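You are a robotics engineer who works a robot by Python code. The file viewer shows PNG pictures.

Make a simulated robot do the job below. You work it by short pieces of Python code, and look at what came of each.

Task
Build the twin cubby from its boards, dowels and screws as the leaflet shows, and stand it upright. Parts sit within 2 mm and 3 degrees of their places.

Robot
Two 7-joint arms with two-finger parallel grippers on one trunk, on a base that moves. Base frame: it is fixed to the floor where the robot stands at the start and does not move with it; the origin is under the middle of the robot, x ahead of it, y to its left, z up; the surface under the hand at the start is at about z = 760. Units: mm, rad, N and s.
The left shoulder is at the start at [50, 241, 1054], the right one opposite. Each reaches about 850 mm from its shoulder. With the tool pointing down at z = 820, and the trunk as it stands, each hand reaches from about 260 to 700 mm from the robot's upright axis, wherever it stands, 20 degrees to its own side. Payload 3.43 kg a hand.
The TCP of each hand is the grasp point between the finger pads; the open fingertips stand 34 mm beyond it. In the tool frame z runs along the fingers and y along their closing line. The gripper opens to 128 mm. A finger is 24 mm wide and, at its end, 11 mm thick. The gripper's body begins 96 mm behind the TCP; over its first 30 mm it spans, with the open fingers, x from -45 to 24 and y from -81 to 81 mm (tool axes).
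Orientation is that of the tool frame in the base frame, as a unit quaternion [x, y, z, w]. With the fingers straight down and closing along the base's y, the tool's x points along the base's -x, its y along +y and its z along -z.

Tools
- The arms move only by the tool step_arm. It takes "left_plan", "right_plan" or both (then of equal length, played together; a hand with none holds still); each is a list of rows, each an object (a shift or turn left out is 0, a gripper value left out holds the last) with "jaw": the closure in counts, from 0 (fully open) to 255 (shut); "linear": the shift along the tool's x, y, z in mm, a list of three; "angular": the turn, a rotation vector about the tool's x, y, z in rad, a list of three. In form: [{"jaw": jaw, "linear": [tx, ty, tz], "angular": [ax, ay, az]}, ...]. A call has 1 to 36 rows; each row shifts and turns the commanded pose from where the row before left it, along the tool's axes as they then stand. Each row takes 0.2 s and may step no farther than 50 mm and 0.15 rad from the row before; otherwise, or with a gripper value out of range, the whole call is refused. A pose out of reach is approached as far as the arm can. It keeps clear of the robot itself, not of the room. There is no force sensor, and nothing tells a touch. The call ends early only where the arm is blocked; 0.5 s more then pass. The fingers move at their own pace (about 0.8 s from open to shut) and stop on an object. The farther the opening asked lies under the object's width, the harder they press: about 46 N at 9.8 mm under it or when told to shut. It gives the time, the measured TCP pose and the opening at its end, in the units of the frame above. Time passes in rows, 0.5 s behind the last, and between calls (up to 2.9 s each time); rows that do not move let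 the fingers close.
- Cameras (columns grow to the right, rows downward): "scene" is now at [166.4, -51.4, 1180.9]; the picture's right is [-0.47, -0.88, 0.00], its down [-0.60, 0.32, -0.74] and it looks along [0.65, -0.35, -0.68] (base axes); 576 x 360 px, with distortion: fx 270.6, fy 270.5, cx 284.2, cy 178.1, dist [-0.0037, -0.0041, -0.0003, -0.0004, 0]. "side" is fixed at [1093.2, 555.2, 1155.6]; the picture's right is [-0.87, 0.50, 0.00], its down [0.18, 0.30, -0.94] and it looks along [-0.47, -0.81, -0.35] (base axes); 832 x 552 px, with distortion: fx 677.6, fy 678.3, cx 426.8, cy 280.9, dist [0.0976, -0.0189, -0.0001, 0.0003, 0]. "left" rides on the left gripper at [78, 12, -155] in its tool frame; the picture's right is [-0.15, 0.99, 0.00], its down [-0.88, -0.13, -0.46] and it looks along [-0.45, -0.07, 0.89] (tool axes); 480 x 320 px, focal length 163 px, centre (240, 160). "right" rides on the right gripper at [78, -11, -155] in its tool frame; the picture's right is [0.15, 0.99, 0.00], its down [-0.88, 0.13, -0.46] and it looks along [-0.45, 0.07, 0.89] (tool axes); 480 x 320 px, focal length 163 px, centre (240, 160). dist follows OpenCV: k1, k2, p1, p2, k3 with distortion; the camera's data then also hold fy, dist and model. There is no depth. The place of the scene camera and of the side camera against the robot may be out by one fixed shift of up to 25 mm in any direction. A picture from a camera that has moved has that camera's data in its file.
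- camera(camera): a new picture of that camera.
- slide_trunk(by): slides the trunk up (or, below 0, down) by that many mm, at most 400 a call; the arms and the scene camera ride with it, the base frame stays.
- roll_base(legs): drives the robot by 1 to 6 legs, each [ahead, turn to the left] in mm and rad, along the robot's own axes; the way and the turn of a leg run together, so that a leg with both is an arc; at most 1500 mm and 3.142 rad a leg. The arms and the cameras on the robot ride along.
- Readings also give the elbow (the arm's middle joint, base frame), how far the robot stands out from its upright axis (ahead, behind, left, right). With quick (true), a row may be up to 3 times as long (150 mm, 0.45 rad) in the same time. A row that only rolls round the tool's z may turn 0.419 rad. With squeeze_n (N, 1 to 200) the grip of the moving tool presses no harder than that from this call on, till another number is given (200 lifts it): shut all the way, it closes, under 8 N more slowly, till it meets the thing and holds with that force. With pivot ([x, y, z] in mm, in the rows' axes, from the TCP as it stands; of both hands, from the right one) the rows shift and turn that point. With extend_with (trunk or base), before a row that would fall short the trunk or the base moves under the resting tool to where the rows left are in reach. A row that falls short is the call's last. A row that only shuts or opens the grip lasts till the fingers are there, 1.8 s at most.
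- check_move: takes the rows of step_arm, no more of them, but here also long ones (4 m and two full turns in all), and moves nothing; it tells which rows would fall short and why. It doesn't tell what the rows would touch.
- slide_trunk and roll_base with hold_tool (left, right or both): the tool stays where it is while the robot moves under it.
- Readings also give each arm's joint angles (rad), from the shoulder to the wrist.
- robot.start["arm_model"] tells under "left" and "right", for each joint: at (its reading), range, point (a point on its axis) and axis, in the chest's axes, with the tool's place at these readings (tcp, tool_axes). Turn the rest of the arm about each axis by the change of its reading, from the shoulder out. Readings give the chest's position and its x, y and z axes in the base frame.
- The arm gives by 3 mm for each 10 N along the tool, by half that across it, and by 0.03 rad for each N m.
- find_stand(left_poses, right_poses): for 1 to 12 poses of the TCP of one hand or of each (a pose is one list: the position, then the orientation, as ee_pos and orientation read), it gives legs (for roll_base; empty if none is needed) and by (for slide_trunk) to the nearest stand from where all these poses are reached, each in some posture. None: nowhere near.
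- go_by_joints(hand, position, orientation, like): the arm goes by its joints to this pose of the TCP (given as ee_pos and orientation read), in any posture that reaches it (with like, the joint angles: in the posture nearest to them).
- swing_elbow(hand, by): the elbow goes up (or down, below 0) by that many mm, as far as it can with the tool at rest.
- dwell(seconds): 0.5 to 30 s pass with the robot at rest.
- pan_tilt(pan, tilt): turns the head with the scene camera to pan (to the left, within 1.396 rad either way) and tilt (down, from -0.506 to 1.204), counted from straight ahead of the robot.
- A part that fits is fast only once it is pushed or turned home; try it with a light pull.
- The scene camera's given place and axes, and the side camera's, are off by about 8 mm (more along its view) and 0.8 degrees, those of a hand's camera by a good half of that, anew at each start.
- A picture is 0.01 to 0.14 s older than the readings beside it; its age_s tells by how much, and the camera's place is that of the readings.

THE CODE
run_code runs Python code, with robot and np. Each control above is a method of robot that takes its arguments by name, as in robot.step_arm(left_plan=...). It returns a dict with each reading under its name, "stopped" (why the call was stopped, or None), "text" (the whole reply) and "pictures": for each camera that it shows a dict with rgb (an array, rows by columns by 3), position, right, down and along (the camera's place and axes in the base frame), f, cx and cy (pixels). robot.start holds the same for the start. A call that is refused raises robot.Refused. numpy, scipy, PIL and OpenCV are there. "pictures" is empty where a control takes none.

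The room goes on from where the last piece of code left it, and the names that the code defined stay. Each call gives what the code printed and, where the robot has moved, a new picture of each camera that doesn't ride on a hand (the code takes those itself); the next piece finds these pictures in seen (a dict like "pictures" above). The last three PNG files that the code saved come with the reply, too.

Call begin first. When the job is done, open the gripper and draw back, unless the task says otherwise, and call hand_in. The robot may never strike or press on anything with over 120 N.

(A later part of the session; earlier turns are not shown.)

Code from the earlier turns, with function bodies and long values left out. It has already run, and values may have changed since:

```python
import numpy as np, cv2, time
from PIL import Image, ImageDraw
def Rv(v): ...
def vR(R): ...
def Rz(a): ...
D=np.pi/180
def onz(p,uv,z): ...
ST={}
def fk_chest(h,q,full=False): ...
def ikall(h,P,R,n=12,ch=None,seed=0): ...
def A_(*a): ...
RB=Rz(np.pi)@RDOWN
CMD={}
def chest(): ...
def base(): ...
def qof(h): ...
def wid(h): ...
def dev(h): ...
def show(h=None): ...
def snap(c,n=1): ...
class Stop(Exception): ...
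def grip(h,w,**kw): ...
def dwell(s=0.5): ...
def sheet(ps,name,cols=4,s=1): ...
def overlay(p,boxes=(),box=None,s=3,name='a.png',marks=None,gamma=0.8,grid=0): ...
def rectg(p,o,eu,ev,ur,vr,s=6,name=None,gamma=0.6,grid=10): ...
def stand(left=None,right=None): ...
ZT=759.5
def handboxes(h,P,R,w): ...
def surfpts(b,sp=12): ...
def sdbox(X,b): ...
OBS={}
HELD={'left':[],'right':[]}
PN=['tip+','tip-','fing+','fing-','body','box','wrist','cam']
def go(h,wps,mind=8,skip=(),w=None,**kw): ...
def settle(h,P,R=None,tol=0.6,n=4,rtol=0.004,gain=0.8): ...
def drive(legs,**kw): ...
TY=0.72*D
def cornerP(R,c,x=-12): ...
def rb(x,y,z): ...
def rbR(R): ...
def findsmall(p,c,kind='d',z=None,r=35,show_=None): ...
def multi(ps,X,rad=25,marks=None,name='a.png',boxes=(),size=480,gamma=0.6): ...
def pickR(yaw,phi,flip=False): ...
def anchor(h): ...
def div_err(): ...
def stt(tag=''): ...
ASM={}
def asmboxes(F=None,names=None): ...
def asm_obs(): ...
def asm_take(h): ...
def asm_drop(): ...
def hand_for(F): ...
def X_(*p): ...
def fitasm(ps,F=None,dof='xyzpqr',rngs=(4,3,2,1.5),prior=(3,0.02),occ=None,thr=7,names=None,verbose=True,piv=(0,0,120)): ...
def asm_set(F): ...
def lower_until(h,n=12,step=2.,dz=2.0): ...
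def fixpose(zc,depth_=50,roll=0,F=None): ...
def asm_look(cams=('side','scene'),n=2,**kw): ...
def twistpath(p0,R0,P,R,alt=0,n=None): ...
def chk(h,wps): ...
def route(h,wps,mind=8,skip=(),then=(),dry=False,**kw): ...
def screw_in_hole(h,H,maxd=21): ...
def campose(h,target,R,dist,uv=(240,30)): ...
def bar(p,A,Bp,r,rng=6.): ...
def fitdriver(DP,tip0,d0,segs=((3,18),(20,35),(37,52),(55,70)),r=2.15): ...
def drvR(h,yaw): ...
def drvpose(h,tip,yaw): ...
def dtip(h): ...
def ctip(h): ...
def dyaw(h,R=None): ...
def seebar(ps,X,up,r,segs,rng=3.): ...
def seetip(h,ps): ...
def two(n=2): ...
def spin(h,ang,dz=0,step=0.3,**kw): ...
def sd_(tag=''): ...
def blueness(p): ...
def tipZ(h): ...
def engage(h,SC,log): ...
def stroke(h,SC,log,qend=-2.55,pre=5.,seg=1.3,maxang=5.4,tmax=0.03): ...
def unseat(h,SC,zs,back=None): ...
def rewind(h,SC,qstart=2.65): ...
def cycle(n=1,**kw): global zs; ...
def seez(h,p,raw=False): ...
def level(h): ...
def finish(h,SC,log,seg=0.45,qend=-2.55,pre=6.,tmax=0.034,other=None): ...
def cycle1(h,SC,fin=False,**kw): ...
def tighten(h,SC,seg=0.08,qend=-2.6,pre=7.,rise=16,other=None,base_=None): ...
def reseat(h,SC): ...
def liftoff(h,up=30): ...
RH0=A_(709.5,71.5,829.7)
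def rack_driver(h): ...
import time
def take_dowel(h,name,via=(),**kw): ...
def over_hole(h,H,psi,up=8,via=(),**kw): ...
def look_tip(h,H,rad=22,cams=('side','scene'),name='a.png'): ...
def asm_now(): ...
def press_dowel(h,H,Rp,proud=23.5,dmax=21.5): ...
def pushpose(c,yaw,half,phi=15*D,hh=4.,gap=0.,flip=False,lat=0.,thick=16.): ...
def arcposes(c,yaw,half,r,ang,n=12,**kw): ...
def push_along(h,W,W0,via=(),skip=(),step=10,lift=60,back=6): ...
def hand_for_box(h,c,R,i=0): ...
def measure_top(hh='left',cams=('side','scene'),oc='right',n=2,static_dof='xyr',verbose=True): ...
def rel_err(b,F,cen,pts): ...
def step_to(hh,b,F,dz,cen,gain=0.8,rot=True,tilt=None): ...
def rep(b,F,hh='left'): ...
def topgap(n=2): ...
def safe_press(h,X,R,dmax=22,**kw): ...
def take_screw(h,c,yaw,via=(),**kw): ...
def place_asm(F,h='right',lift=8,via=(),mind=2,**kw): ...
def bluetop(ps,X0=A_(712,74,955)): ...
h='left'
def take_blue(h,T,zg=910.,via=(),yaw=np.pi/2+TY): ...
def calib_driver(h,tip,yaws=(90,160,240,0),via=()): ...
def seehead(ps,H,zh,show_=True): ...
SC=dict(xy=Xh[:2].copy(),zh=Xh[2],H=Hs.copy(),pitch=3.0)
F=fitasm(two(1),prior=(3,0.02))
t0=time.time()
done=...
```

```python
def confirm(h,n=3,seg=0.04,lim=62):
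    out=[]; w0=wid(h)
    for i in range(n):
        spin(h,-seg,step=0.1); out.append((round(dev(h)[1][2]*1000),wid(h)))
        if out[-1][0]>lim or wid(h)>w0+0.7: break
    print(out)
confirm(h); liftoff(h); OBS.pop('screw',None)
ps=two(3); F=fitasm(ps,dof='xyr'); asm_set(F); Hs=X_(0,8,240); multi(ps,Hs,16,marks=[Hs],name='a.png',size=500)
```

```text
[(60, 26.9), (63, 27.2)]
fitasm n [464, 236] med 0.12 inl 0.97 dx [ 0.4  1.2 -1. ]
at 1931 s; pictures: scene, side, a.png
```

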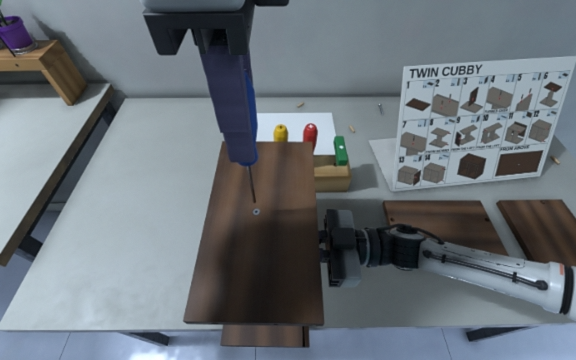

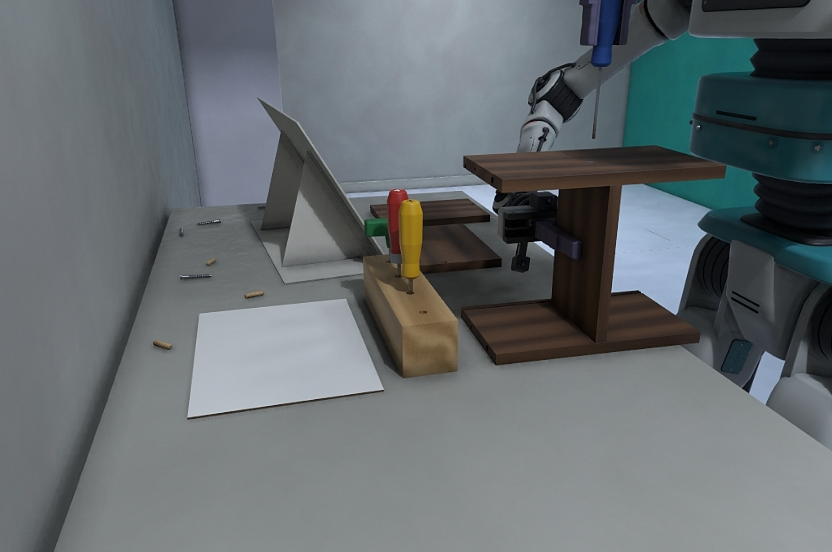

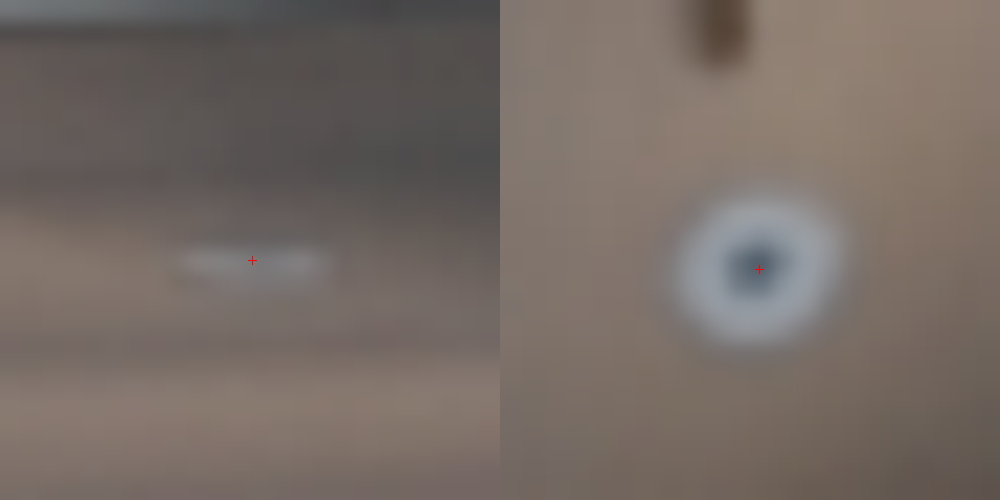

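```python
def over_rack(h,via=()):
    anchor(h); P,R=drvpose(h,RH0+[0,0,12],np.pi/2+TY)
    route(h,list(via)+[(A_(P[0],P[1]+15,max(CMD[h][0][2],1130)),R),(P+[0,0,60],R)],then=[(P-[0,0,80],R)],mind=6); anchor(h)
    settle(h,P+[0,0,55],R,tol=1.0,n=2); go(h,[(P,R)],mind=5,step=20); settle(h,P,R,tol=0.7); anchor(h)
    ps=[snap('side',2),snap(h,2)]; t=dtip(h); print(t-RH0); multi(ps,RH0+[0,0,8],22,marks=[RH0,t],name='a.png',size=500)
over_rack(h)
```

```text
[ 0.44 -0.11 11.61]
at 1939 s; pictures: scene, side, a.png
```

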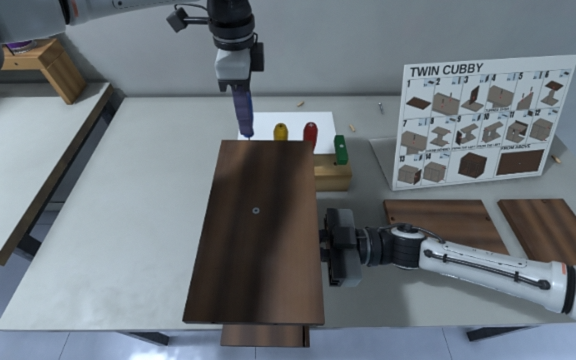

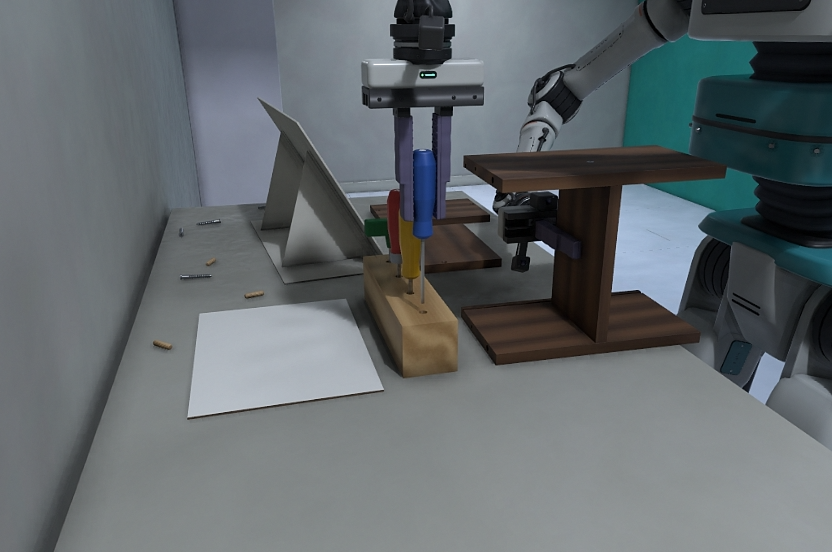

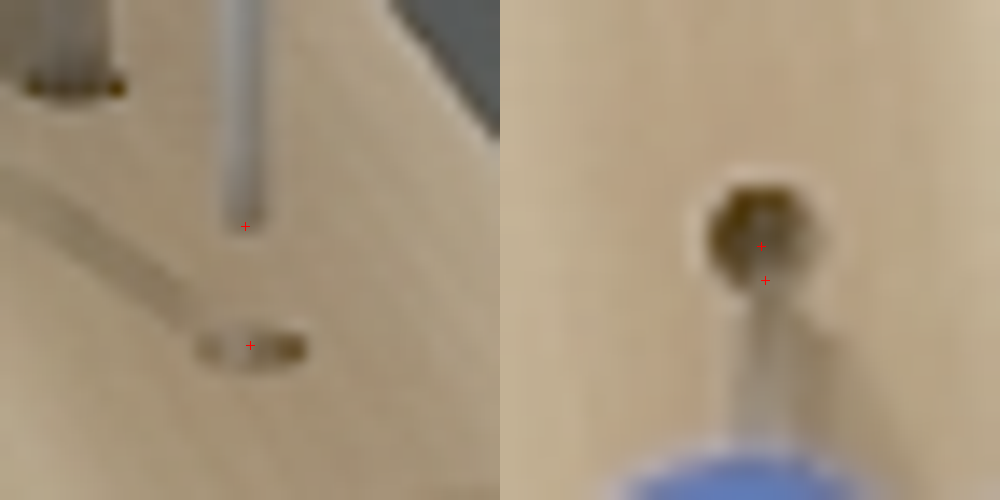

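```python
rack_driver(h); anchor(h)
go(h,[(A_(680,200,1080),None),(A_(520,330,1050),None)],mind=10)
for hh in('left','right'):
    P,R,ax,pt=fk_chest(hh,qof(hh),True); print(hh,pt.round(0).tolist(),P.round(0)); print(np.linalg.norm(np.diff(np.vstack([pt,P]),axis=0),axis=1))
print({k:v for k,v in ST.items() if 'stands' in k or 'trunk' in k or 'chest' in k})
r=robot.dwell(seconds=0.5); print(r['text'])
```

```text
tip z 765.1061999761835
left [[50.0, 177.0, 0.0], [50.0, 241.0, 0.0], [78.0, 328.0, 17.0], [161.0, 525.0, 58.0], [246.0, 476.0, 65.0], [398.0, 341.0, 69.0], [399.0, 341.0, 14.0]] [ 402.  340. -167.]
[ 64.4   93.   217.84  98.03 204.03  55.   181.  ]
right [[50.0, -177.0, 0.0], [50.0, -241.0, 0.0], [96.0, -302.0, -54.0], [211.0, -429.0, -188.0], [267.0, -371.0, -245.0], [365.0, -220.0, -340.0], [365.0, -165.0, -339.0]] [ 366.   16. -335.]
[ 64.4   93.   218.    98.07 204.01  55.   181.  ]
{'trunk travel left (down, up)': [-390.0, 11.0], 'stands out': [466.0, 280.0, 593.0, 493.0], 'chest position': [106.2, -33.3, 1218.7], 'chest axes': [[0.9589, -0.2838, -0.0005], [0.2838, 0.9589, 0.0003], [0.0004, -0.0005, 1.0]]}
time_s: 1955.3
left_ee_pos: [589.2, 178.7, 1050.5]
left_orientation: [0.796, 0.606, 0.003, 0.004]
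left_gripper_width: 56.2
left_joint angles: [2.119, 1.21, -1.988, 1.972, 1.775, -1.583, -0.826]
left_elbow: [409.9, 427.2, 1278.7]
right_ee_pos: [461.1, -120.9, 883.7]
right_orientation: [-0.418, 0.56, 0.427, 0.574]
right_gripper_width: 15.7
right_joint angles: [0.702, 0.712, -1.506, 1.546, -0.047, 0.752, 0.778]
right_elbow: [186.9, -502.8, 1028.9]
trunk travel left (down, up): [-390.0, 11.0]
robot x, y, heading: [107.4, -36.0, -0.287]
stands out: [467.0, 280.0, 592.0, 493.0]
chest position: [106.1, -33.0, 1218.6]
chest axes: [[0.9589, -0.2836, -0.0003], [0.2836, 0.9589, 0.0001], [0.0003, -0.0002, 1.0]]
head pan, tilt: [0.002, 0.901]
at 1955 s; pictures: scene, side
```

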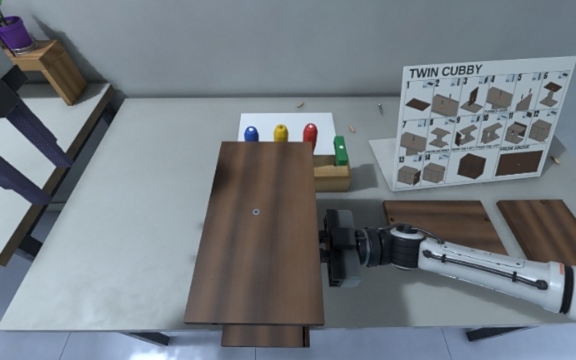

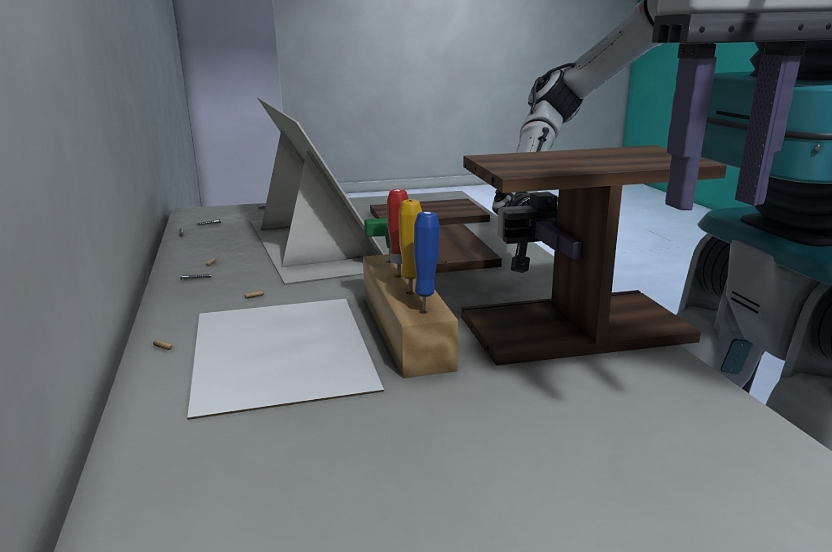

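```python
def release_right(back=110,up=18):
    h='right'; anchor(h); grip(h,50); ASM['hand']=None; HELD[h]=[]; asm_obs(); anchor(h)
    z=CMD[h][1][:,2]
    go(h,[(CMD[h][0]-z*45+[0,0,up*0.5],None),(CMD[h][0]-z*back+[0,0,up],None)],mind=4,step=20); anchor(h)
F=fitasm(two(2),dof='xyr'); asm_set(F)
release_right()
go('right',[(A_(430,-200,1000),None)])
FAR={'d5':(1037,-61),'d6':(918,-217),'d7':(991,-405),'d8':(794,-783),'s3':(1011,-328),'s4':(1056,-614),'s5':(1005,-688),'s6':(891,-787)}
for k,v in FAR.items():
    P=A_(*v,795); print(k,[stand(**{hh:[(P,Rz(y)@RB)]}) for hh in('left','right') for y in(0,)])
print(stand(left=[(A_(*FAR[k],795),Rz(np.pi/2)@RB) for k in('s3','s4','s5','d7')]))
p=snap('side',3); overlay(p,[OBS['leaflet'],OBS['leafstand']],box=(150,80,450,320),s=4,gamma=0.7)
robot.pan_tilt(pan=-0.7,tilt=0.6); dwell(); p2=snap('scene',3); overlay(p2,[OBS['leaflet'],OBS['leafstand'],OBS['table']],s=2.4,name='b.png')
```

```text
fitasm n [441, 262] med 0.11 inl 0.97 dx [-0.2  0.1  0.4]
d5 [None, None]
d6 [((187, -155, -90), -300.0), ((187, -230, 90), -300.0)]
d7 [((781, -1059, 0), 0.0), ((186, -455, 90), -300.0)]
d8 [((331, -1131, 0), 0.0), ((185, -530, 15), -200.0)]
s3 [((781, -1059, 0), -200.0), None]
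s4 [((706, -1059, 0), 0.0), ((783, -984, 90), 0.0)]
s5 [((706, -1059, 0), 0.0), ((706, -1059, 60), 0.0)]
s6 [((706, -1059, 0), 0.0), ((706, -1059, 30), -300.0)]
((781, -1059, 0), -100.0)
at 1962 s; pictures: scene, side, a.png, b.png
```

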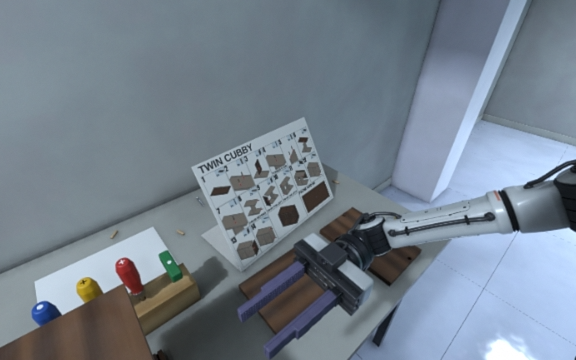

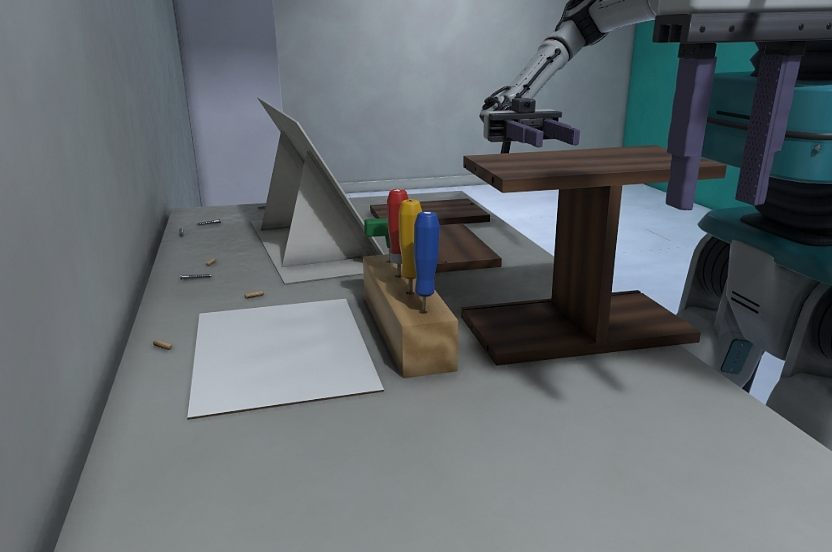

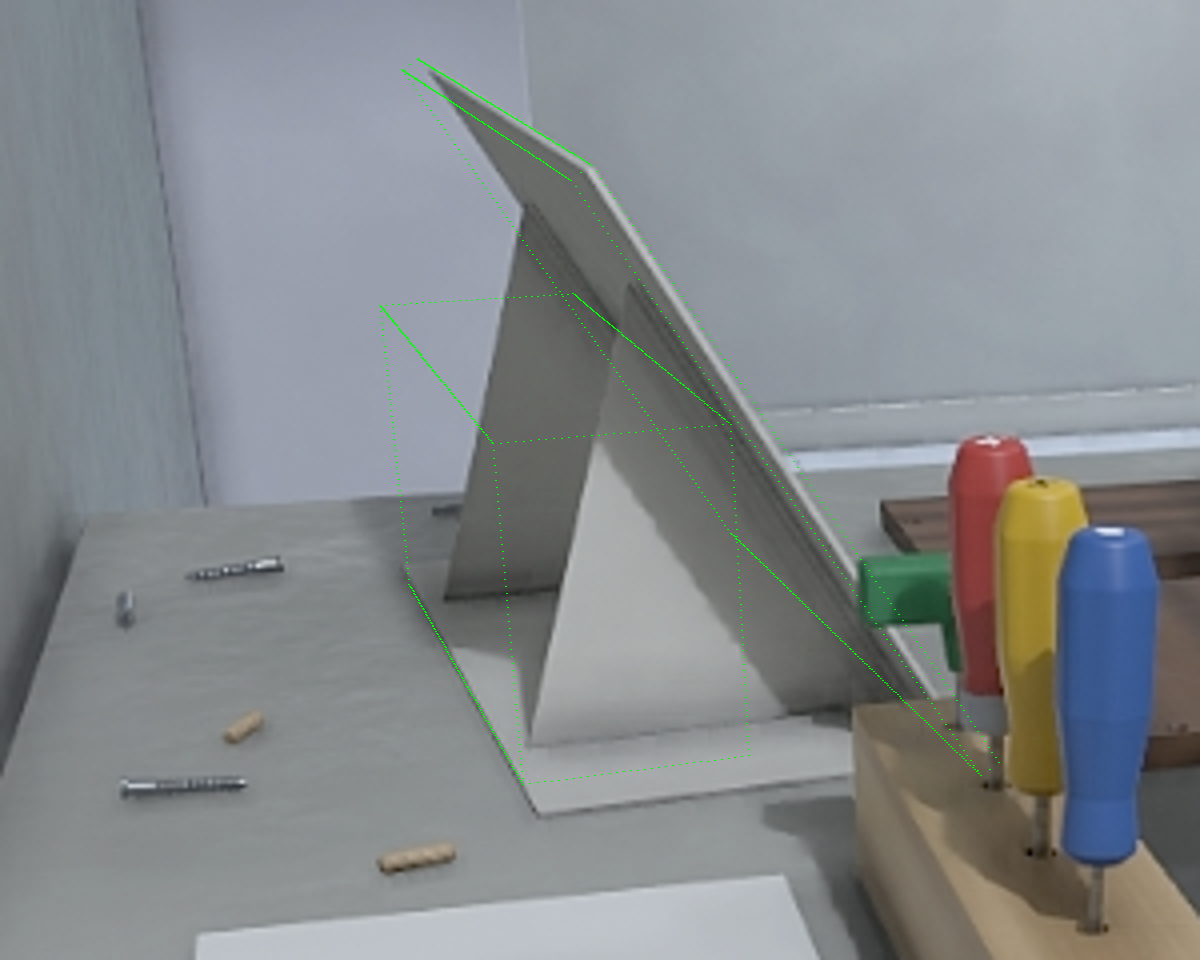

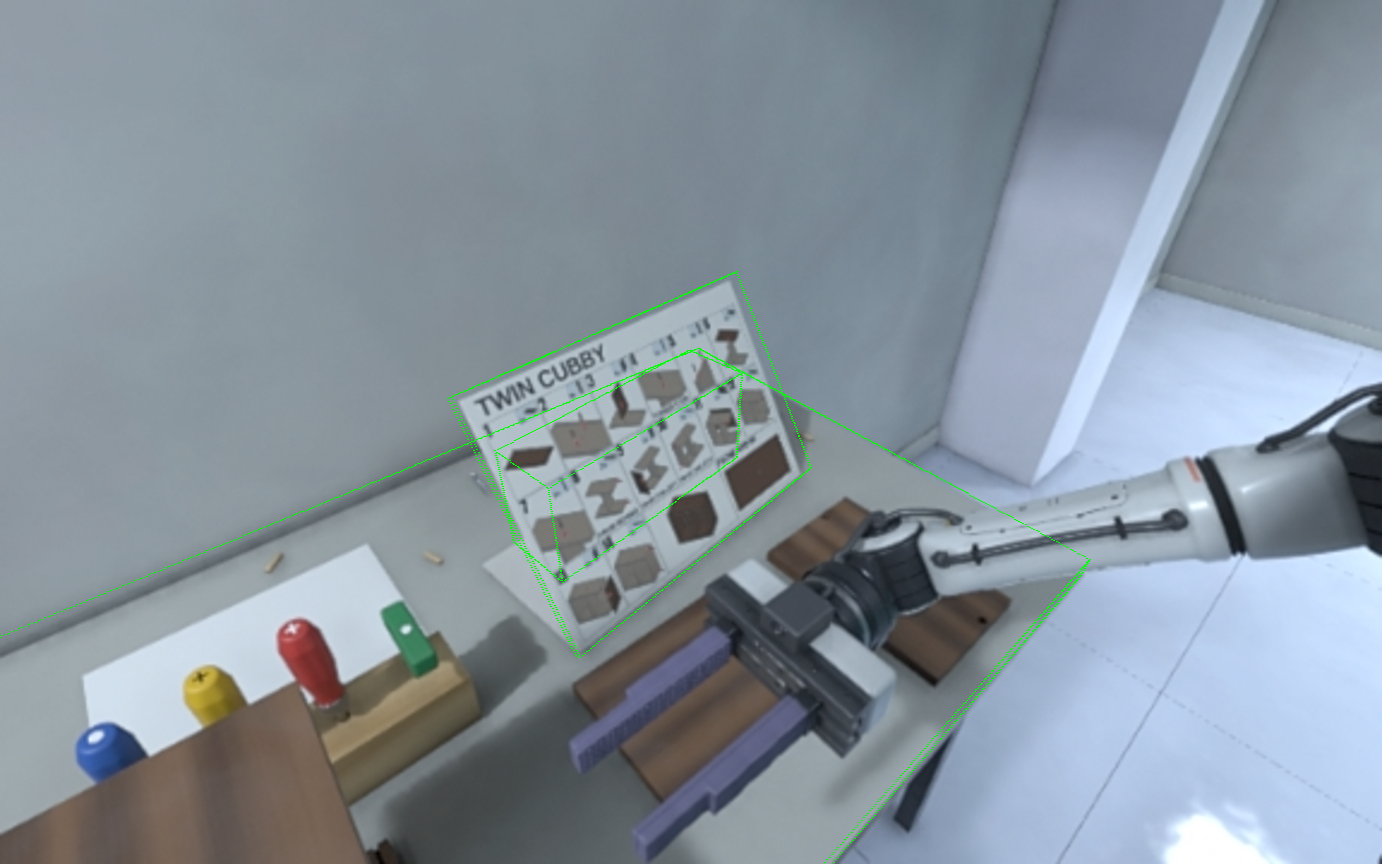

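```python
print('pillar',onz(p2,np.array([[940,445],[1033,485],[1075,450]])/2.4,0).round(0),'leg',onz(p2,np.array([903,826])/2.4,0).round(0))
for k,(u,v) in {'s3':((122,789),(247,784)),'d6':((378,863),(455,851)),'d7':((226,738),(262,717)),'s5':((283,565),(188,577)),'s4':((125,625),(127,592))}.items():
    E=onz(p,np.array([u,v])/4-0.5+[150,80],ZT+4); d=E[1]-E[0]; print(k,E.mean(0).round(0),round(np.arctan2(d[1],d[0])/D),round(np.linalg.norm(d)))
sh=[]
for k in('d5','d6'):
    print(k,findsmall(p2,FAR[k],'d',show_=sh)); 
print(findsmall(p,FAR['d5'],'d',show_=sh))
print('stand base corners',onz(p,np.array([[538,815],[403,570]])/4+[150,80],ZT).round(0),onz(p2,np.array([483,566])/2.4,ZT).round(0))
```

```text
pillar [[ 1086. -1973.    -0.]
 [  768. -2012.     0.]
 [  764. -2314.     0.]] leg [ 433. -795.    0.]
s3 [1011. -328.  764.] 172 51
d6 [ 917. -218.  764.] -169 30
d7 [ 990. -403.  764.] -118 30
s5 [1006. -678.  764.] 15 50
s4 [1057. -617.  764.] -86 63
d5 (array([1029.87,  -53.27,  763.5 ]), np.float64(-0.6415730774876449), np.float64(32.59807920406672), np.float64(12.40289907844841))
d6 (array([ 910.18, -210.71,  763.5 ]), np.float64(0.25032228961117786), np.float64(31.4117836213252), np.float64(11.437772736111517))
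(array([1037.12,  -60.15,  763.5 ]), np.float64(-0.8958876314828492), np.float64(37.99438017471371), np.float64(11.464694812829148))
stand base corners [[ 867. -263.  760.]
 [ 918. -669.  760.]] [ 858. -254.  760.]
at 1962 s; pictures: none, as the robot has not moved
```

```python
def armclear(h,q,ch=None,skip=()):
    c,Rc=ch or chest(); P,R,ax,pt=fk_chest(h,q,True); pt=c+pt@Rc.T
    segs=[(pt[1],pt[3],55,'upper'),(pt[3],pt[5],48,'fore'),(pt[5],pt[6],50,'wrist')]; best=(999,)
    for A,B,r,n in segs:
        X=A+(B-A)*np.linspace(0,1,14)[:,None]
        for k,b in OBS.items():
            if k in skip: continue
            d=sdbox(X,b).min()-r
            if d<best[0]: best=(round(float(d)),n,k)
    return best
def handclear(h,P,R,w,skip=('table',)):
    bs=handboxes(h,P,R,w); best=(999,)
    for i,bx in enumerate(bs):
        X=surfpts(bx,14)
        for k,b in OBS.items():
            if k in skip and i<4: continue
            d=sdbox(X,b).min()
            if d<best[0]: best=(round(float(d)),PN[i],k)
    return best
def midpose(c,yaw,phi,flip=False,lean=0,z0=ZT):
    R=pickR(yaw,phi,flip); d=A_(np.cos(yaw),np.sin(yaw),0); R=Rv(d*lean)@R
    back=12*np.cos(phi) if abs(phi)<12*D else 0.
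    return cornerP(R,A_(c[0],c[1],z0+0.7)-d*back,12 if flip else -12),R
def options(h,c,yaw,ch,phis=(0,15,30,45),leans=(0,),n=5,top=4):
    out=[]
    for y in(yaw,yaw+180):
        for phi in phis:
            for flip in(False,True):
                for ln in leans:
                    if phi==0 and flip: continue
                    P,R=midpose(c,y*D,phi*D,flip,ln*D); hc=handclear(h,P,R,22)
                    if hc[0]<6: continue
                    for q,e,m,el in ikall(h,P,R,n=n,ch=ch)[:2]:
                        ac=armclear(h,q,ch); out.append((min(m,0.5)*60+min(hc[0],30)+min(ac[0],40),y,phi,flip,ln,round(m,2),hc,ac,q.round(2).tolist()))
    out.sort(key=lambda o:-o[0])
    for o in out[:top]: print('  ',round(o[0]),*o[1:])
    return out
OBS['leafbase']=(A_(800,-478,761),Rz(-83*D),A_(210,95,2))
ch=(A_(781,-1059,1219),np.eye(3)); t0=time.time()
FY={'s3':172,'d7':62,'s5':15,'s4':-86,'s6':0,'d8':20}; FAR['s5']=(1006,-680)
for k in FY:
    print(k); options('left',FAR[k],FY[k],ch,leans=(0,) if k!='s4' else(-10,10),phis=(0,20,35))
print(time.time()-t0)
```

```text
s3
   100 172 0 False 0 0.77 (41, 'cam', 'leafstand') (63, 'wrist', 'wall') [0.89, 1.57, -1.7, 1.0, 2.09, -0.92, -0.89]
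   100 172 0 False 0 0.75 (41, 'cam', 'leafstand') (63, 'wrist', 'wall') [0.25, 1.57, -1.06, 1.0, -1.05, 0.92, 2.25]
   84 352 20 False 0 0.89 (27, 'box', 'leafstand') (27, 'fore', 'leaflet') [-0.08, 1.67, -1.13, 1.04, -0.02, 0.67, -1.64]
   79 352 0 False 0 0.68 (9, 'cam', 'wall') (63, 'wrist', 'wall') [1.08, 1.57, -1.89, 1.0, -1.05, 0.92, -0.89]
d7
   100 62 0 False 0 0.67 (32, 'body', 'leafstand') (51, 'fore', 'leaflet') [1.13, 1.76, -1.9, 1.46, -1.36, 0.83, 0.68]
   100 242 0 False 0 0.66 (31, 'cam', 'leafstand') (51, 'fore', 'leaflet') [1.14, 1.76, -1.91, 1.46, 1.78, -0.83, 0.68]
   100 242 20 False 0 0.67 (32, 'wrist', 'wall') (45, 'wrist', 'wall') [0.8, 1.51, -1.59, 0.95, 2.19, -1.25, 0.29]
   96 242 20 True 0 0.75 (26, 'cam', 'wall') (45, 'wrist', 'wall') [1.0, 1.51, -1.81, 0.95, -0.92, 1.24, 0.29]
s5
   79 195 0 False 0 0.24 (25, 'cam', 'leaflet') (48, 'fore', 'leaflet') [0.43, 1.6, -1.26, 2.28, 0.98, -0.95, 1.14]
   79 195 0 False 0 0.24 (25, 'cam', 'leaflet') (47, 'fore', 'leaflet') [0.84, 1.6, -1.66, 2.28, 0.98, -0.96, 1.13]
   67 15 0 False 0 0.24 (13, 'cam', 'wall') (47, 'fore', 'leaflet') [0.82, 1.6, -1.64, 2.28, 0.98, -0.96, -2.01]
   6 15 0 False 0 0.24 (13, 'cam', 'wall') (-21, 'fore', 'leaflet') [-0.71, 0.99, 0.2, 2.28, -2.29, 1.45, 0.74]
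s4
   95 -86 20 True 10 0.62 (25, 'body', 'wall') (45, 'fore', 'leaflet') [0.96, 1.74, -1.79, 1.89, 1.92, -0.56, -1.74]
   85 -86 0 False 10 0.38 (22, 'body', 'wall') (59, 'wrist', 'wall') [-0.04, 1.73, -0.86, 2.13, 0.95, -0.62, 2.48]
   85 94 0 False -10 0.38 (22, 'body', 'wall') (49, 'fore', 'leaflet') [0.86, 1.69, -1.68, 2.13, 0.97, -0.73, -0.79]
   79 -86 35 True 10 0.3 (23, 'body', 'wall') (38, 'fore', 'leaflet') [1.07, 1.66, -1.96, 1.6, 2.56, -0.78, -2.38]
s6
   88 180 35 True 0 0.3 (34, 'wrist', 'wall') (44, 'wrist', 'wall') [0.88, 1.17, -1.74, 2.21, 1.4, -1.39, -2.09]
   88 180 35 True 0 0.3 (34, 'wrist', 'wall') (44, 'wrist', 'wall') [1.01, 1.16, -1.89, 2.21, -1.72, 1.34, 1.07]
   88 180 35 False 0 0.3 (34, 'wrist', 'wall') (44, 'wrist', 'wall') [0.87, 1.17, -1.74, 2.21, 1.39, -1.39, 1.06]
   68 180 20 False 0 0.07 (48, 'cam', 'leaflet') (34, 'fore', 'leaflet') [1.27, 1.23, -2.29, 2.44, 1.04, -1.14, 1.32]
d8
   84 20 35 True 0 0.23 (44, 'fing+', 'leaflet') (98, 'upper', 'leaflet') [2.44, 2.08, 1.63, 2.29, 1.95, 1.62, -0.97]
   84 20 35 True 0 0.23 (44, 'fing+', 'leaflet') (117, 'wrist', 'leaflet') [2.11, 2.12, 2.01, 2.29, -1.27, -1.45, 2.11]
   84 20 35 False 0 0.23 (44, 'fing-', 'leaflet') (117, 'wrist', 'leaflet') [2.0, 2.15, 2.13, 2.29, 1.85, 1.39, 2.1]
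   83 20 35 False 0 0.22 (44, 'fing-', 'leaflet') (97, 'upper', 'leaflet') [-0.69, 1.06, -1.52, 2.29, 1.95, 1.62, 2.18]
4.988046884536743
at 1962 s; pictures: none, as the robot has not moved
```

```python
robot.pan_tilt(pan=0.0,tilt=0.8)
drive([[-260,0]])
route('left',[(rb(330,400,1090),None),(rb(150,500,1100),rbR(Rz(120*D)@RB))],mind=30); anchor('left')
try: route('right',[(rb(330,-300,1000),None),(rb(90,-500,930),rbR(pickR(90*D,20*D,flip=True)))],mind=30)
except Stop as e: print(e)
anchor('right'); show(); print(ST['stands out'])
```

```text
base [-155.19   -1.08   -0.  ] 
left p [  -6.2  498.9 1105.5] x [-0.5   0.87 -0.  ] z [ 0. -0. -1.] w 56.2 q [ 1.64  2.25 -1.15  2.25  1.85 -1.96 -1.  ] elb [-281.  496. 1217.] dev [-0.  -0.3  0.4] [-2. -4.  3.]mrad
right p [ -71.8 -502.7  930. ] x [-0.01 -0.94 -0.34] z [ 0.    0.34 -0.94] w 50.0 q [ 0.61  2.35 -1.62  2.05 -0.77  0.85  0.76] elb [-224. -478. 1390.] dev [0. 0. 0.] [0. 0. 0.]mrad
t 1971.0 base [-155.7    -1.12   -0.  ] chestz 1223.7 stopped None
[280.0, 280.0, 596.0, 657.0]
at 1971 s; pictures: scene, side
```

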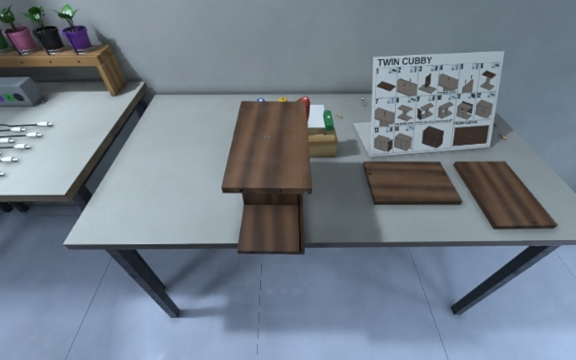

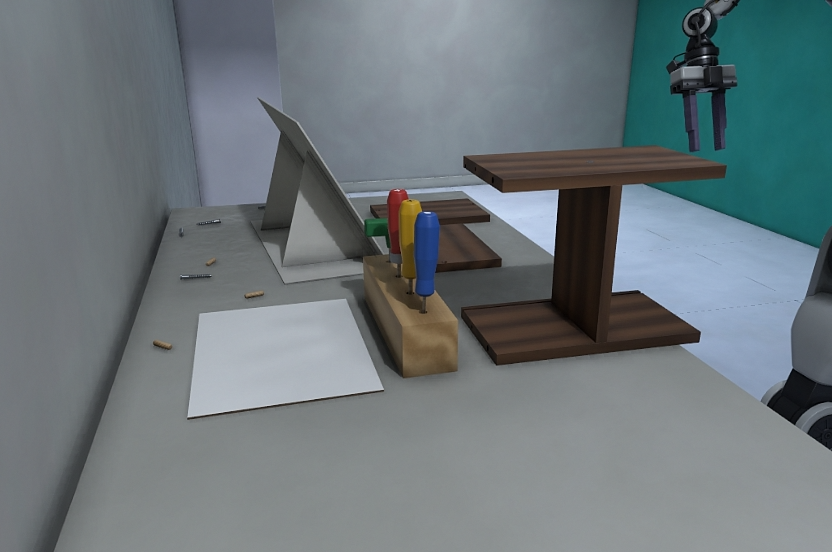

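```python
pr=snap('right',2); pl=snap('left',2)
b=base()
rectg(pr,A_(b[0],b[1],60),(1,0,0),(0,1,0),(-400,400),(-450,100),s=1.2,name='a.png',gamma=0.7,grid=50)
sheet([pl,pr],'b.png',cols=2,s=1.5)
ps=snap('scene',2); print(onz(ps,[(455,313),(178,316)],0).round(0))
```

```text
[[ 433. -810.    0.]
 [ 415.  489.    0.]]
at 1971 s; pictures: a.png, b.png
```

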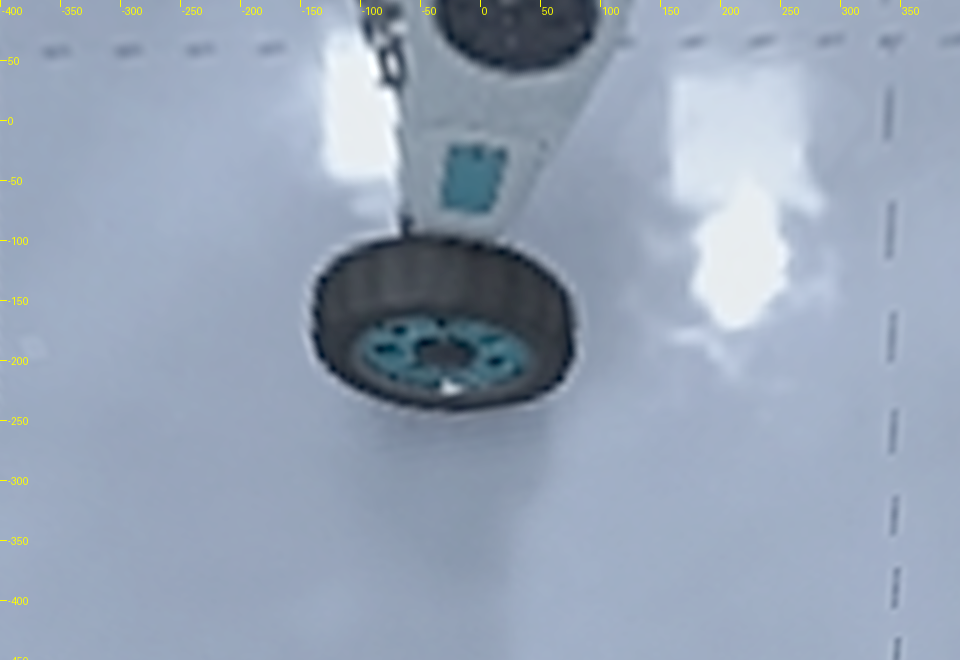

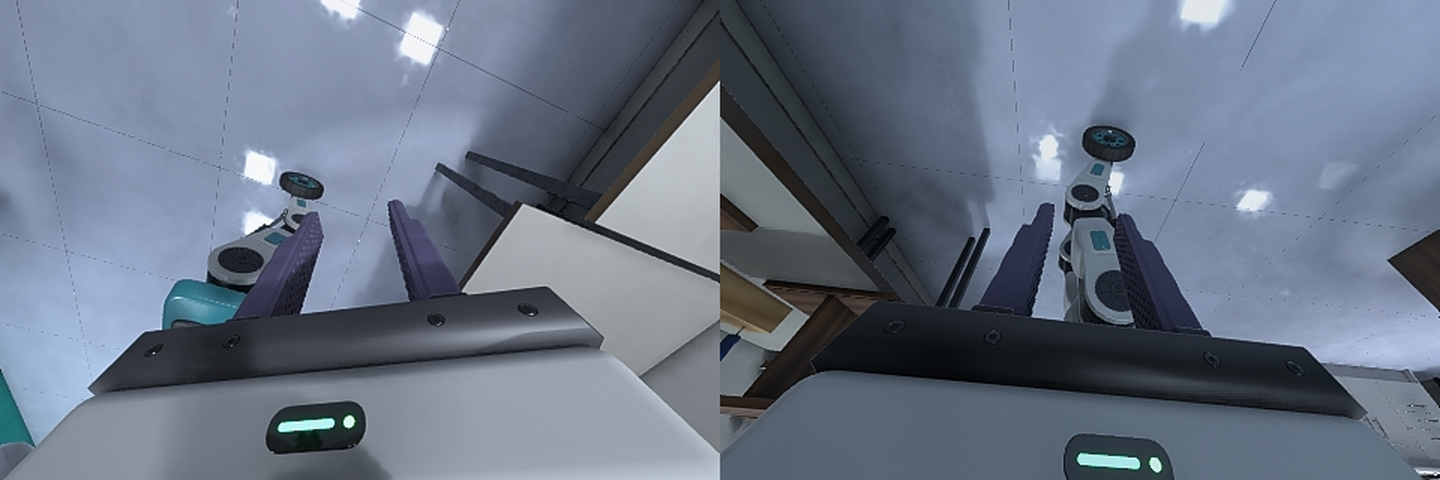

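```python
go('right',[(rb(0,-480,930),None)],mind=30)
drive([[0,-np.pi/2]]); robot.pan_tilt(pan=-0.2,tilt=0.7); dwell()
ps=snap('scene',1); b=base()
MK=[A_(a,bb,0) for a in(b[0]-650,b[0],b[0]+300) for bb in(-600,-900,-1257,-1900)]
overlay(ps,[],s=2,marks=MK)
```

```text
base [-156.86   -2.5    -1.61]
at 1978 s; pictures: scene, side, a.png
```

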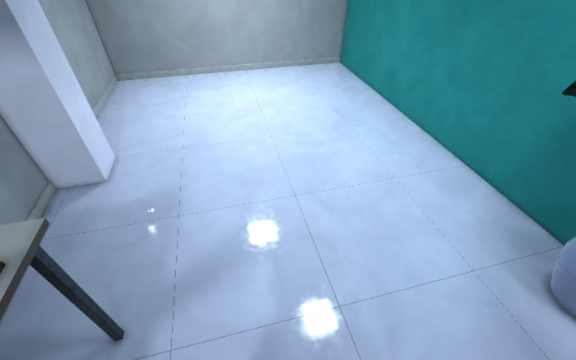

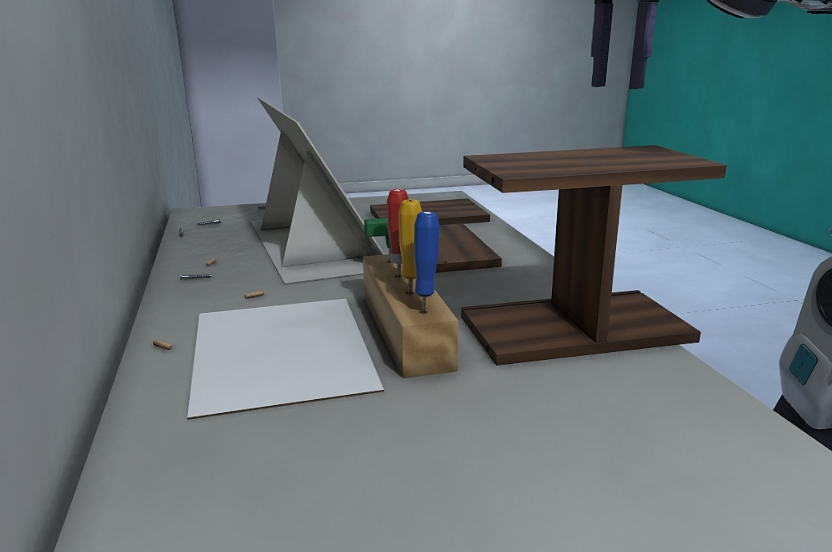

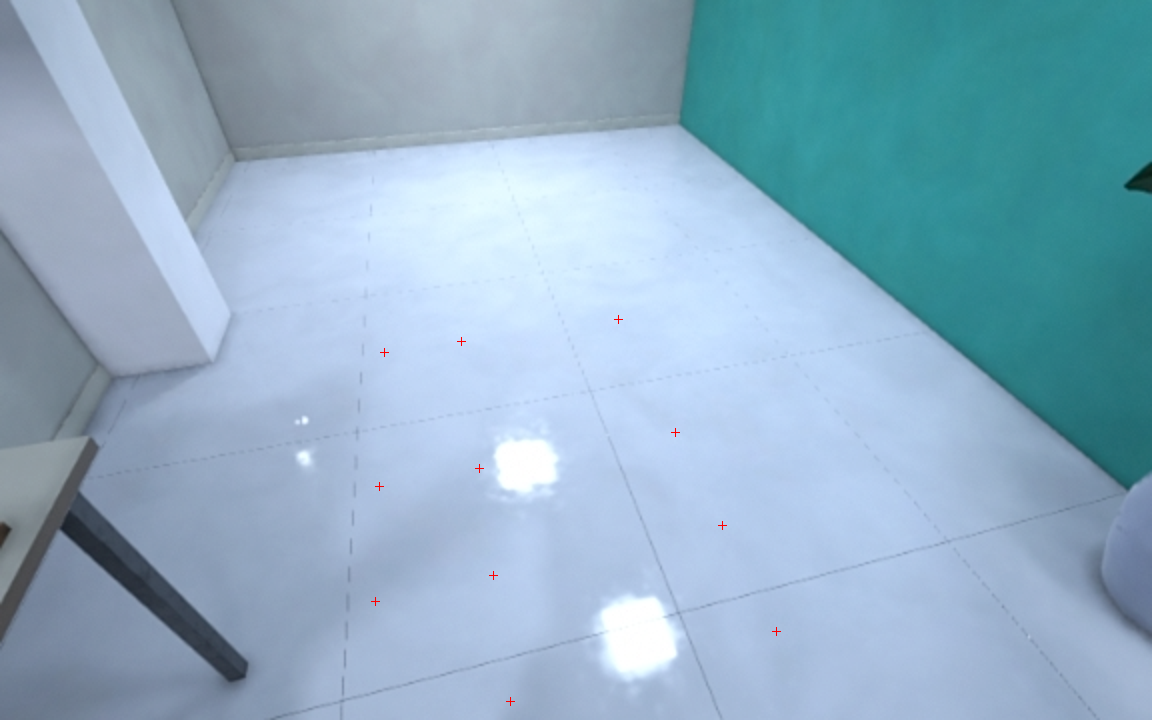

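```python
def wrap(x): return (x+np.pi)%(2*np.pi)-np.pi
def turn_to(hd,tol=0.012):
    for i in range(2):
        e=wrap(hd-base()[2])
        if abs(e)<tol: break
        drive([[0,e]])
def goto(a,b,hd=None,back=False,tol=0.012):
    B=base(); d=A_(a-B[0],b-B[1]); L=np.linalg.norm(d)
    if L>8:
        turn_to(np.arctan2(d[1],d[0])+(np.pi if back else 0),tol); B=base(); L=A_(a-B[0],b-B[1])@A_(np.cos(B[2]),np.sin(B[2]))
        r=drive([[L,0]])
        if r['stopped']: raise Stop(r['stopped'])
    if hd is not None: turn_to(hd,tol)
def online(a): return a,-1058+(a-781)*np.tan(12*D)
goto(*online(-100)); goto(*online(250),12*D)
robot.pan_tilt(pan=0.45,tilt=0.65); dwell(); show()
ps=snap('scene',3); overlay(ps,[OBS[k] for k in('table','leaflet','S2')],s=2.4,marks=[A_(*v,763.5) for v in FAR.values()])
```

```text
base [-153.68   -0.54   -1.53] 
base [ -106.56 -1215.32    -1.54] 
base [ -106.59 -1218.45     0.13] 
base [  255.1  -1168.69     0.12] 
base [  256.43 -1173.31     0.2 ] 
left p [ 295.7 -651.6 1103.8] x [-0.67  0.74 -0.  ] z [ 0. -0. -1.] w 56.2 q [ 1.63  2.24 -1.12  2.24  1.87 -1.98 -1.  ] elb [  29. -710. 1214.] dev [-0.2  0.   0.1] [-2.  1. -0.]mrad
right p [  355.8 -1637.8   934.1] x [ 0.19 -0.92 -0.34] z [-0.07  0.34 -0.94] w 50.0 q [ 0.66  2.54 -1.84  2.15 -0.79  0.82  0.55] elb [  244. -1615.  1406.] dev [-0.1 -0.   0.1] [-0.  0. -1.]mrad
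t 1994.7 base [  256.34 -1173.33     0.2 ] chestz 1218.6 stopped None
at 1995 s; pictures: scene, side, a.png
```

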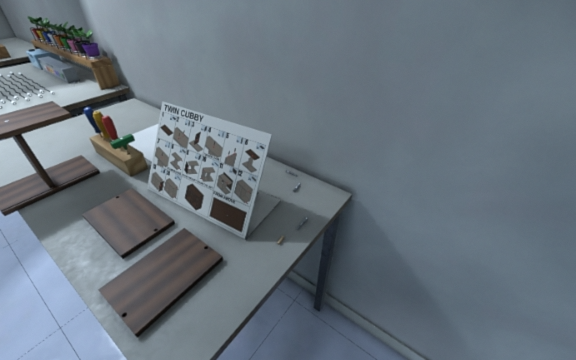

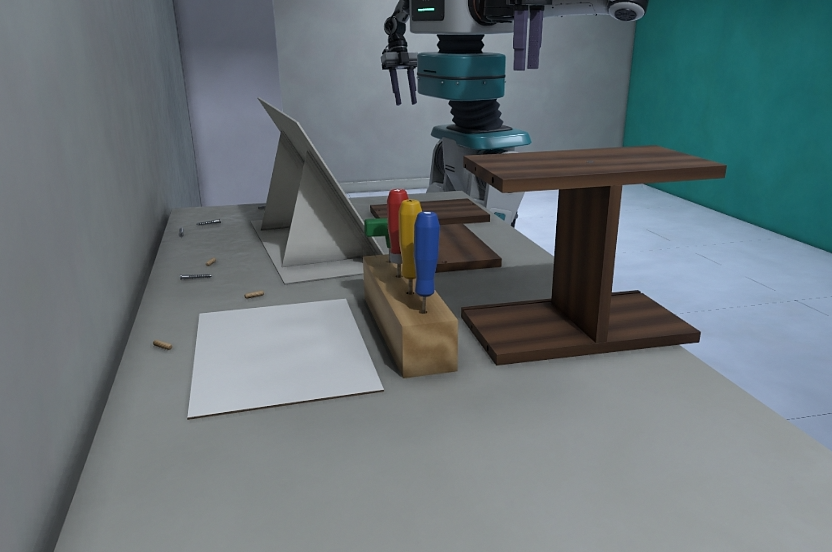

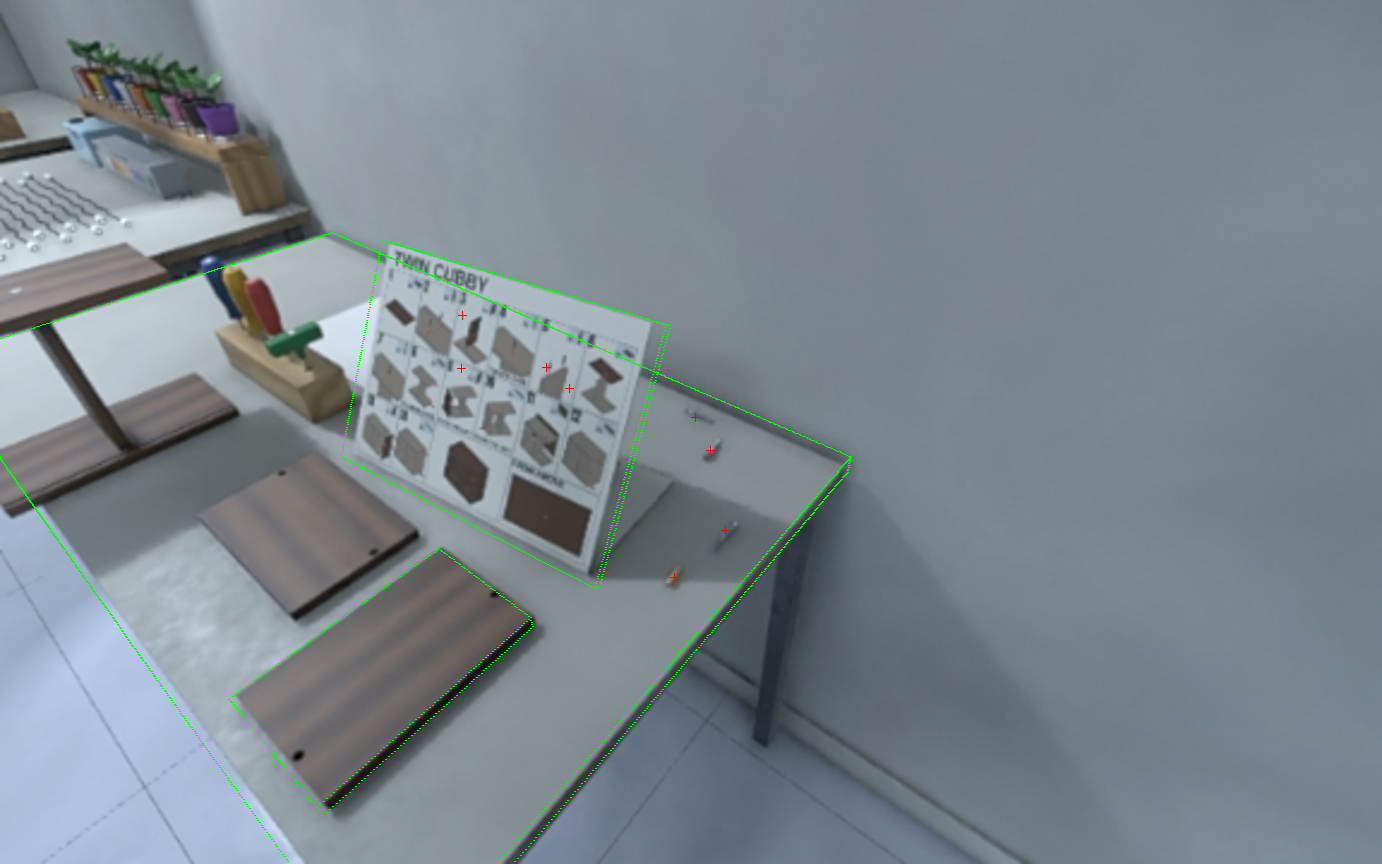

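```python
print('wall',onz(ps,np.array([[985,864],[790,732],[700,672]])/2.4,0).round(0),'rear leg',onz(ps,np.array([760,745])/2.4,0).round(0))
sh=[]
for k in('d8','s6','s5','s4'):
    r=findsmall(ps,FAR[k],k[0],r=40,show_=sh); print(k,r[0].round(0),round(r[1]/D),round(r[2]))
Image.fromarray(np.hstack(sh)).save('a.png')
def chat(a): x,y=online(a); return A_(x,y,1219),Rz(12*D)
for k,y in(('d8',20),('s6',10)):
    for a in(350,500):
        print(k,a); options('left',FAR[k],y,chat(a),phis=(0,20,35,45),top=3)
for a in(150,250):
    print('store',a); options('left',(420,-795),-80,chat(a),phis=(0,35),top=3); options('left',(615,-795),-80,chat(a),phis=(0,35),top=3)
```

```text
wall [[ 1111. -1260.     0.]
 [ 1104.  -849.     0.]
 [ 1098.  -613.     0.]] rear leg [1041. -814.    0.]
d8 [ 795. -781.  764.] 11 31
s6 [ 884. -795.  764.] 5 59
s5 [1018. -684.  764.] 15 32
s4 [1061. -616.  764.] 75 26
d8 350
   100 20 20 False 0 0.8 (40, 'body', 'leaflet') (86, 'wrist', 'leaflet') [1.11, 0.87, -1.61, 1.71, 0.87, -1.08, -1.95]
   100 20 20 False 0 0.64 (40, 'body', 'leaflet') (86, 'wrist', 'leaflet') [1.29, 0.85, -1.84, 1.71, -2.22, 0.99, 1.27]
   100 20 20 True 0 0.8 (40, 'body', 'leaflet') (86, 'wrist', 'leaflet') [1.04, 0.87, -1.51, 1.71, 0.84, -1.12, 1.15]
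d8 500
   87 20 20 False 0 0.28 (40, 'body', 'leaflet') (86, 'wrist', 'leaflet') [0.91, 1.13, -1.64, 2.23, 0.54, -1.19, -1.65]
   87 20 20 True 0 0.28 (40, 'body', 'leaflet') (86, 'wrist', 'leaflet') [0.88, 1.13, -1.61, 2.23, 0.54, -1.2, 1.48]
   86 20 20 False 0 0.27 (40, 'body', 'leaflet') (86, 'wrist', 'leaflet') [1.11, 1.12, -1.88, 2.23, -2.59, 1.15, 1.58]
s6 350
   89 10 45 False 0 0.91 (19, 'body', 'leaflet') (68, 'wrist', 'leaflet') [0.99, 0.8, -1.61, 1.6, 0.25, -0.78, -1.74]
   89 10 45 True 0 0.91 (19, 'body', 'leaflet') (68, 'wrist', 'leaflet') [0.89, 0.8, -1.47, 1.6, 0.25, -0.8, 1.3]
   88 10 35 False 0 0.93 (18, 'body', 'leaflet') (59, 'wrist', 'leaflet') [1.1, 0.76, -1.63, 1.52, 0.63, -0.82, -2.0]
s6 500
   87 10 20 False 0 0.57 (17, 'body', 'leaflet') (44, 'wrist', 'leaflet') [1.07, 0.96, -1.65, 1.94, 0.77, -1.08, -1.97]
   87 10 20 False 0 0.51 (17, 'body', 'leaflet') (44, 'wrist', 'leaflet') [1.25, 0.94, -1.87, 1.94, -2.35, 1.0, 1.27]
   87 10 20 True 0 0.57 (17, 'body', 'leaflet') (44, 'wrist', 'leaflet') [0.98, 0.96, -1.54, 1.94, 0.75, -1.12, 1.13]
store 150
   100 -80 0 False 0 0.51 (74, 'tip-', 'S2') (166, 'wrist', 'table') [0.35, 1.12, -0.78, 2.0, -2.12, 1.42, -0.88]
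   100 -80 0 False 0 0.51 (74, 'tip-', 'S2') (166, 'wrist', 'table') [0.92, 1.23, -1.47, 2.0, 1.14, -1.2, 2.38]
   100 -80 35 False 0 0.78 (61, 'fing-', 'S2') (118, 'wrist', 'S2') [0.74, 1.35, -1.36, 1.63, 2.09, -0.94, 1.42]
   100 -80 0 False 0 0.7 (77, 'tip-', 'S2') (166, 'wrist', 'table') [1.36, 0.67, -1.86, 1.21, -1.58, 1.12, -1.04]
   100 -80 0 False 0 0.7 (77, 'tip-', 'S2') (166, 'wrist', 'table') [1.13, 0.69, -1.44, 1.21, 1.3, -1.31, 2.07]
   100 -80 35 False 0 0.76 (63, 'fing-', 'S2') (118, 'wrist', 'S2') [1.21, 0.73, -1.76, 0.79, -0.78, 1.15, -1.85]
store 250
   100 -80 35 False 0 0.61 (61, 'fing-', 'S2') (118, 'wrist', 'S2') [0.72, 1.59, -1.58, 1.91, 2.14, -0.72, 1.3]
   100 -80 35 False 0 0.6 (61, 'fing-', 'S2') (118, 'wrist', 'S2') [1.11, 1.59, -1.97, 1.91, -1.01, 0.72, -1.83]
   100 -80 35 True 0 0.61 (61, 'fing+', 'S2') (118, 'wrist', 'S2') [0.84, 1.59, -1.69, 1.91, 2.14, -0.72, -1.84]
   100 -80 0 False 0 0.72 (77, 'tip-', 'S2') (166, 'wrist', 'table') [1.32, 0.93, -1.85, 1.7, -1.8, 1.12, -0.76]
   100 -80 0 False 0 0.68 (77, 'tip-', 'S2') (166, 'wrist', 'table') [1.02, 0.95, -1.44, 1.7, 1.21, -1.3, 2.32]
   100 -80 35 False 0 0.9 (63, 'fing-', 'S2') (118, 'wrist', 'S2') [0.82, 1.07, -1.26, 1.39, 1.96, -1.08, 1.55]
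at 1995 s; pictures: a.png
```

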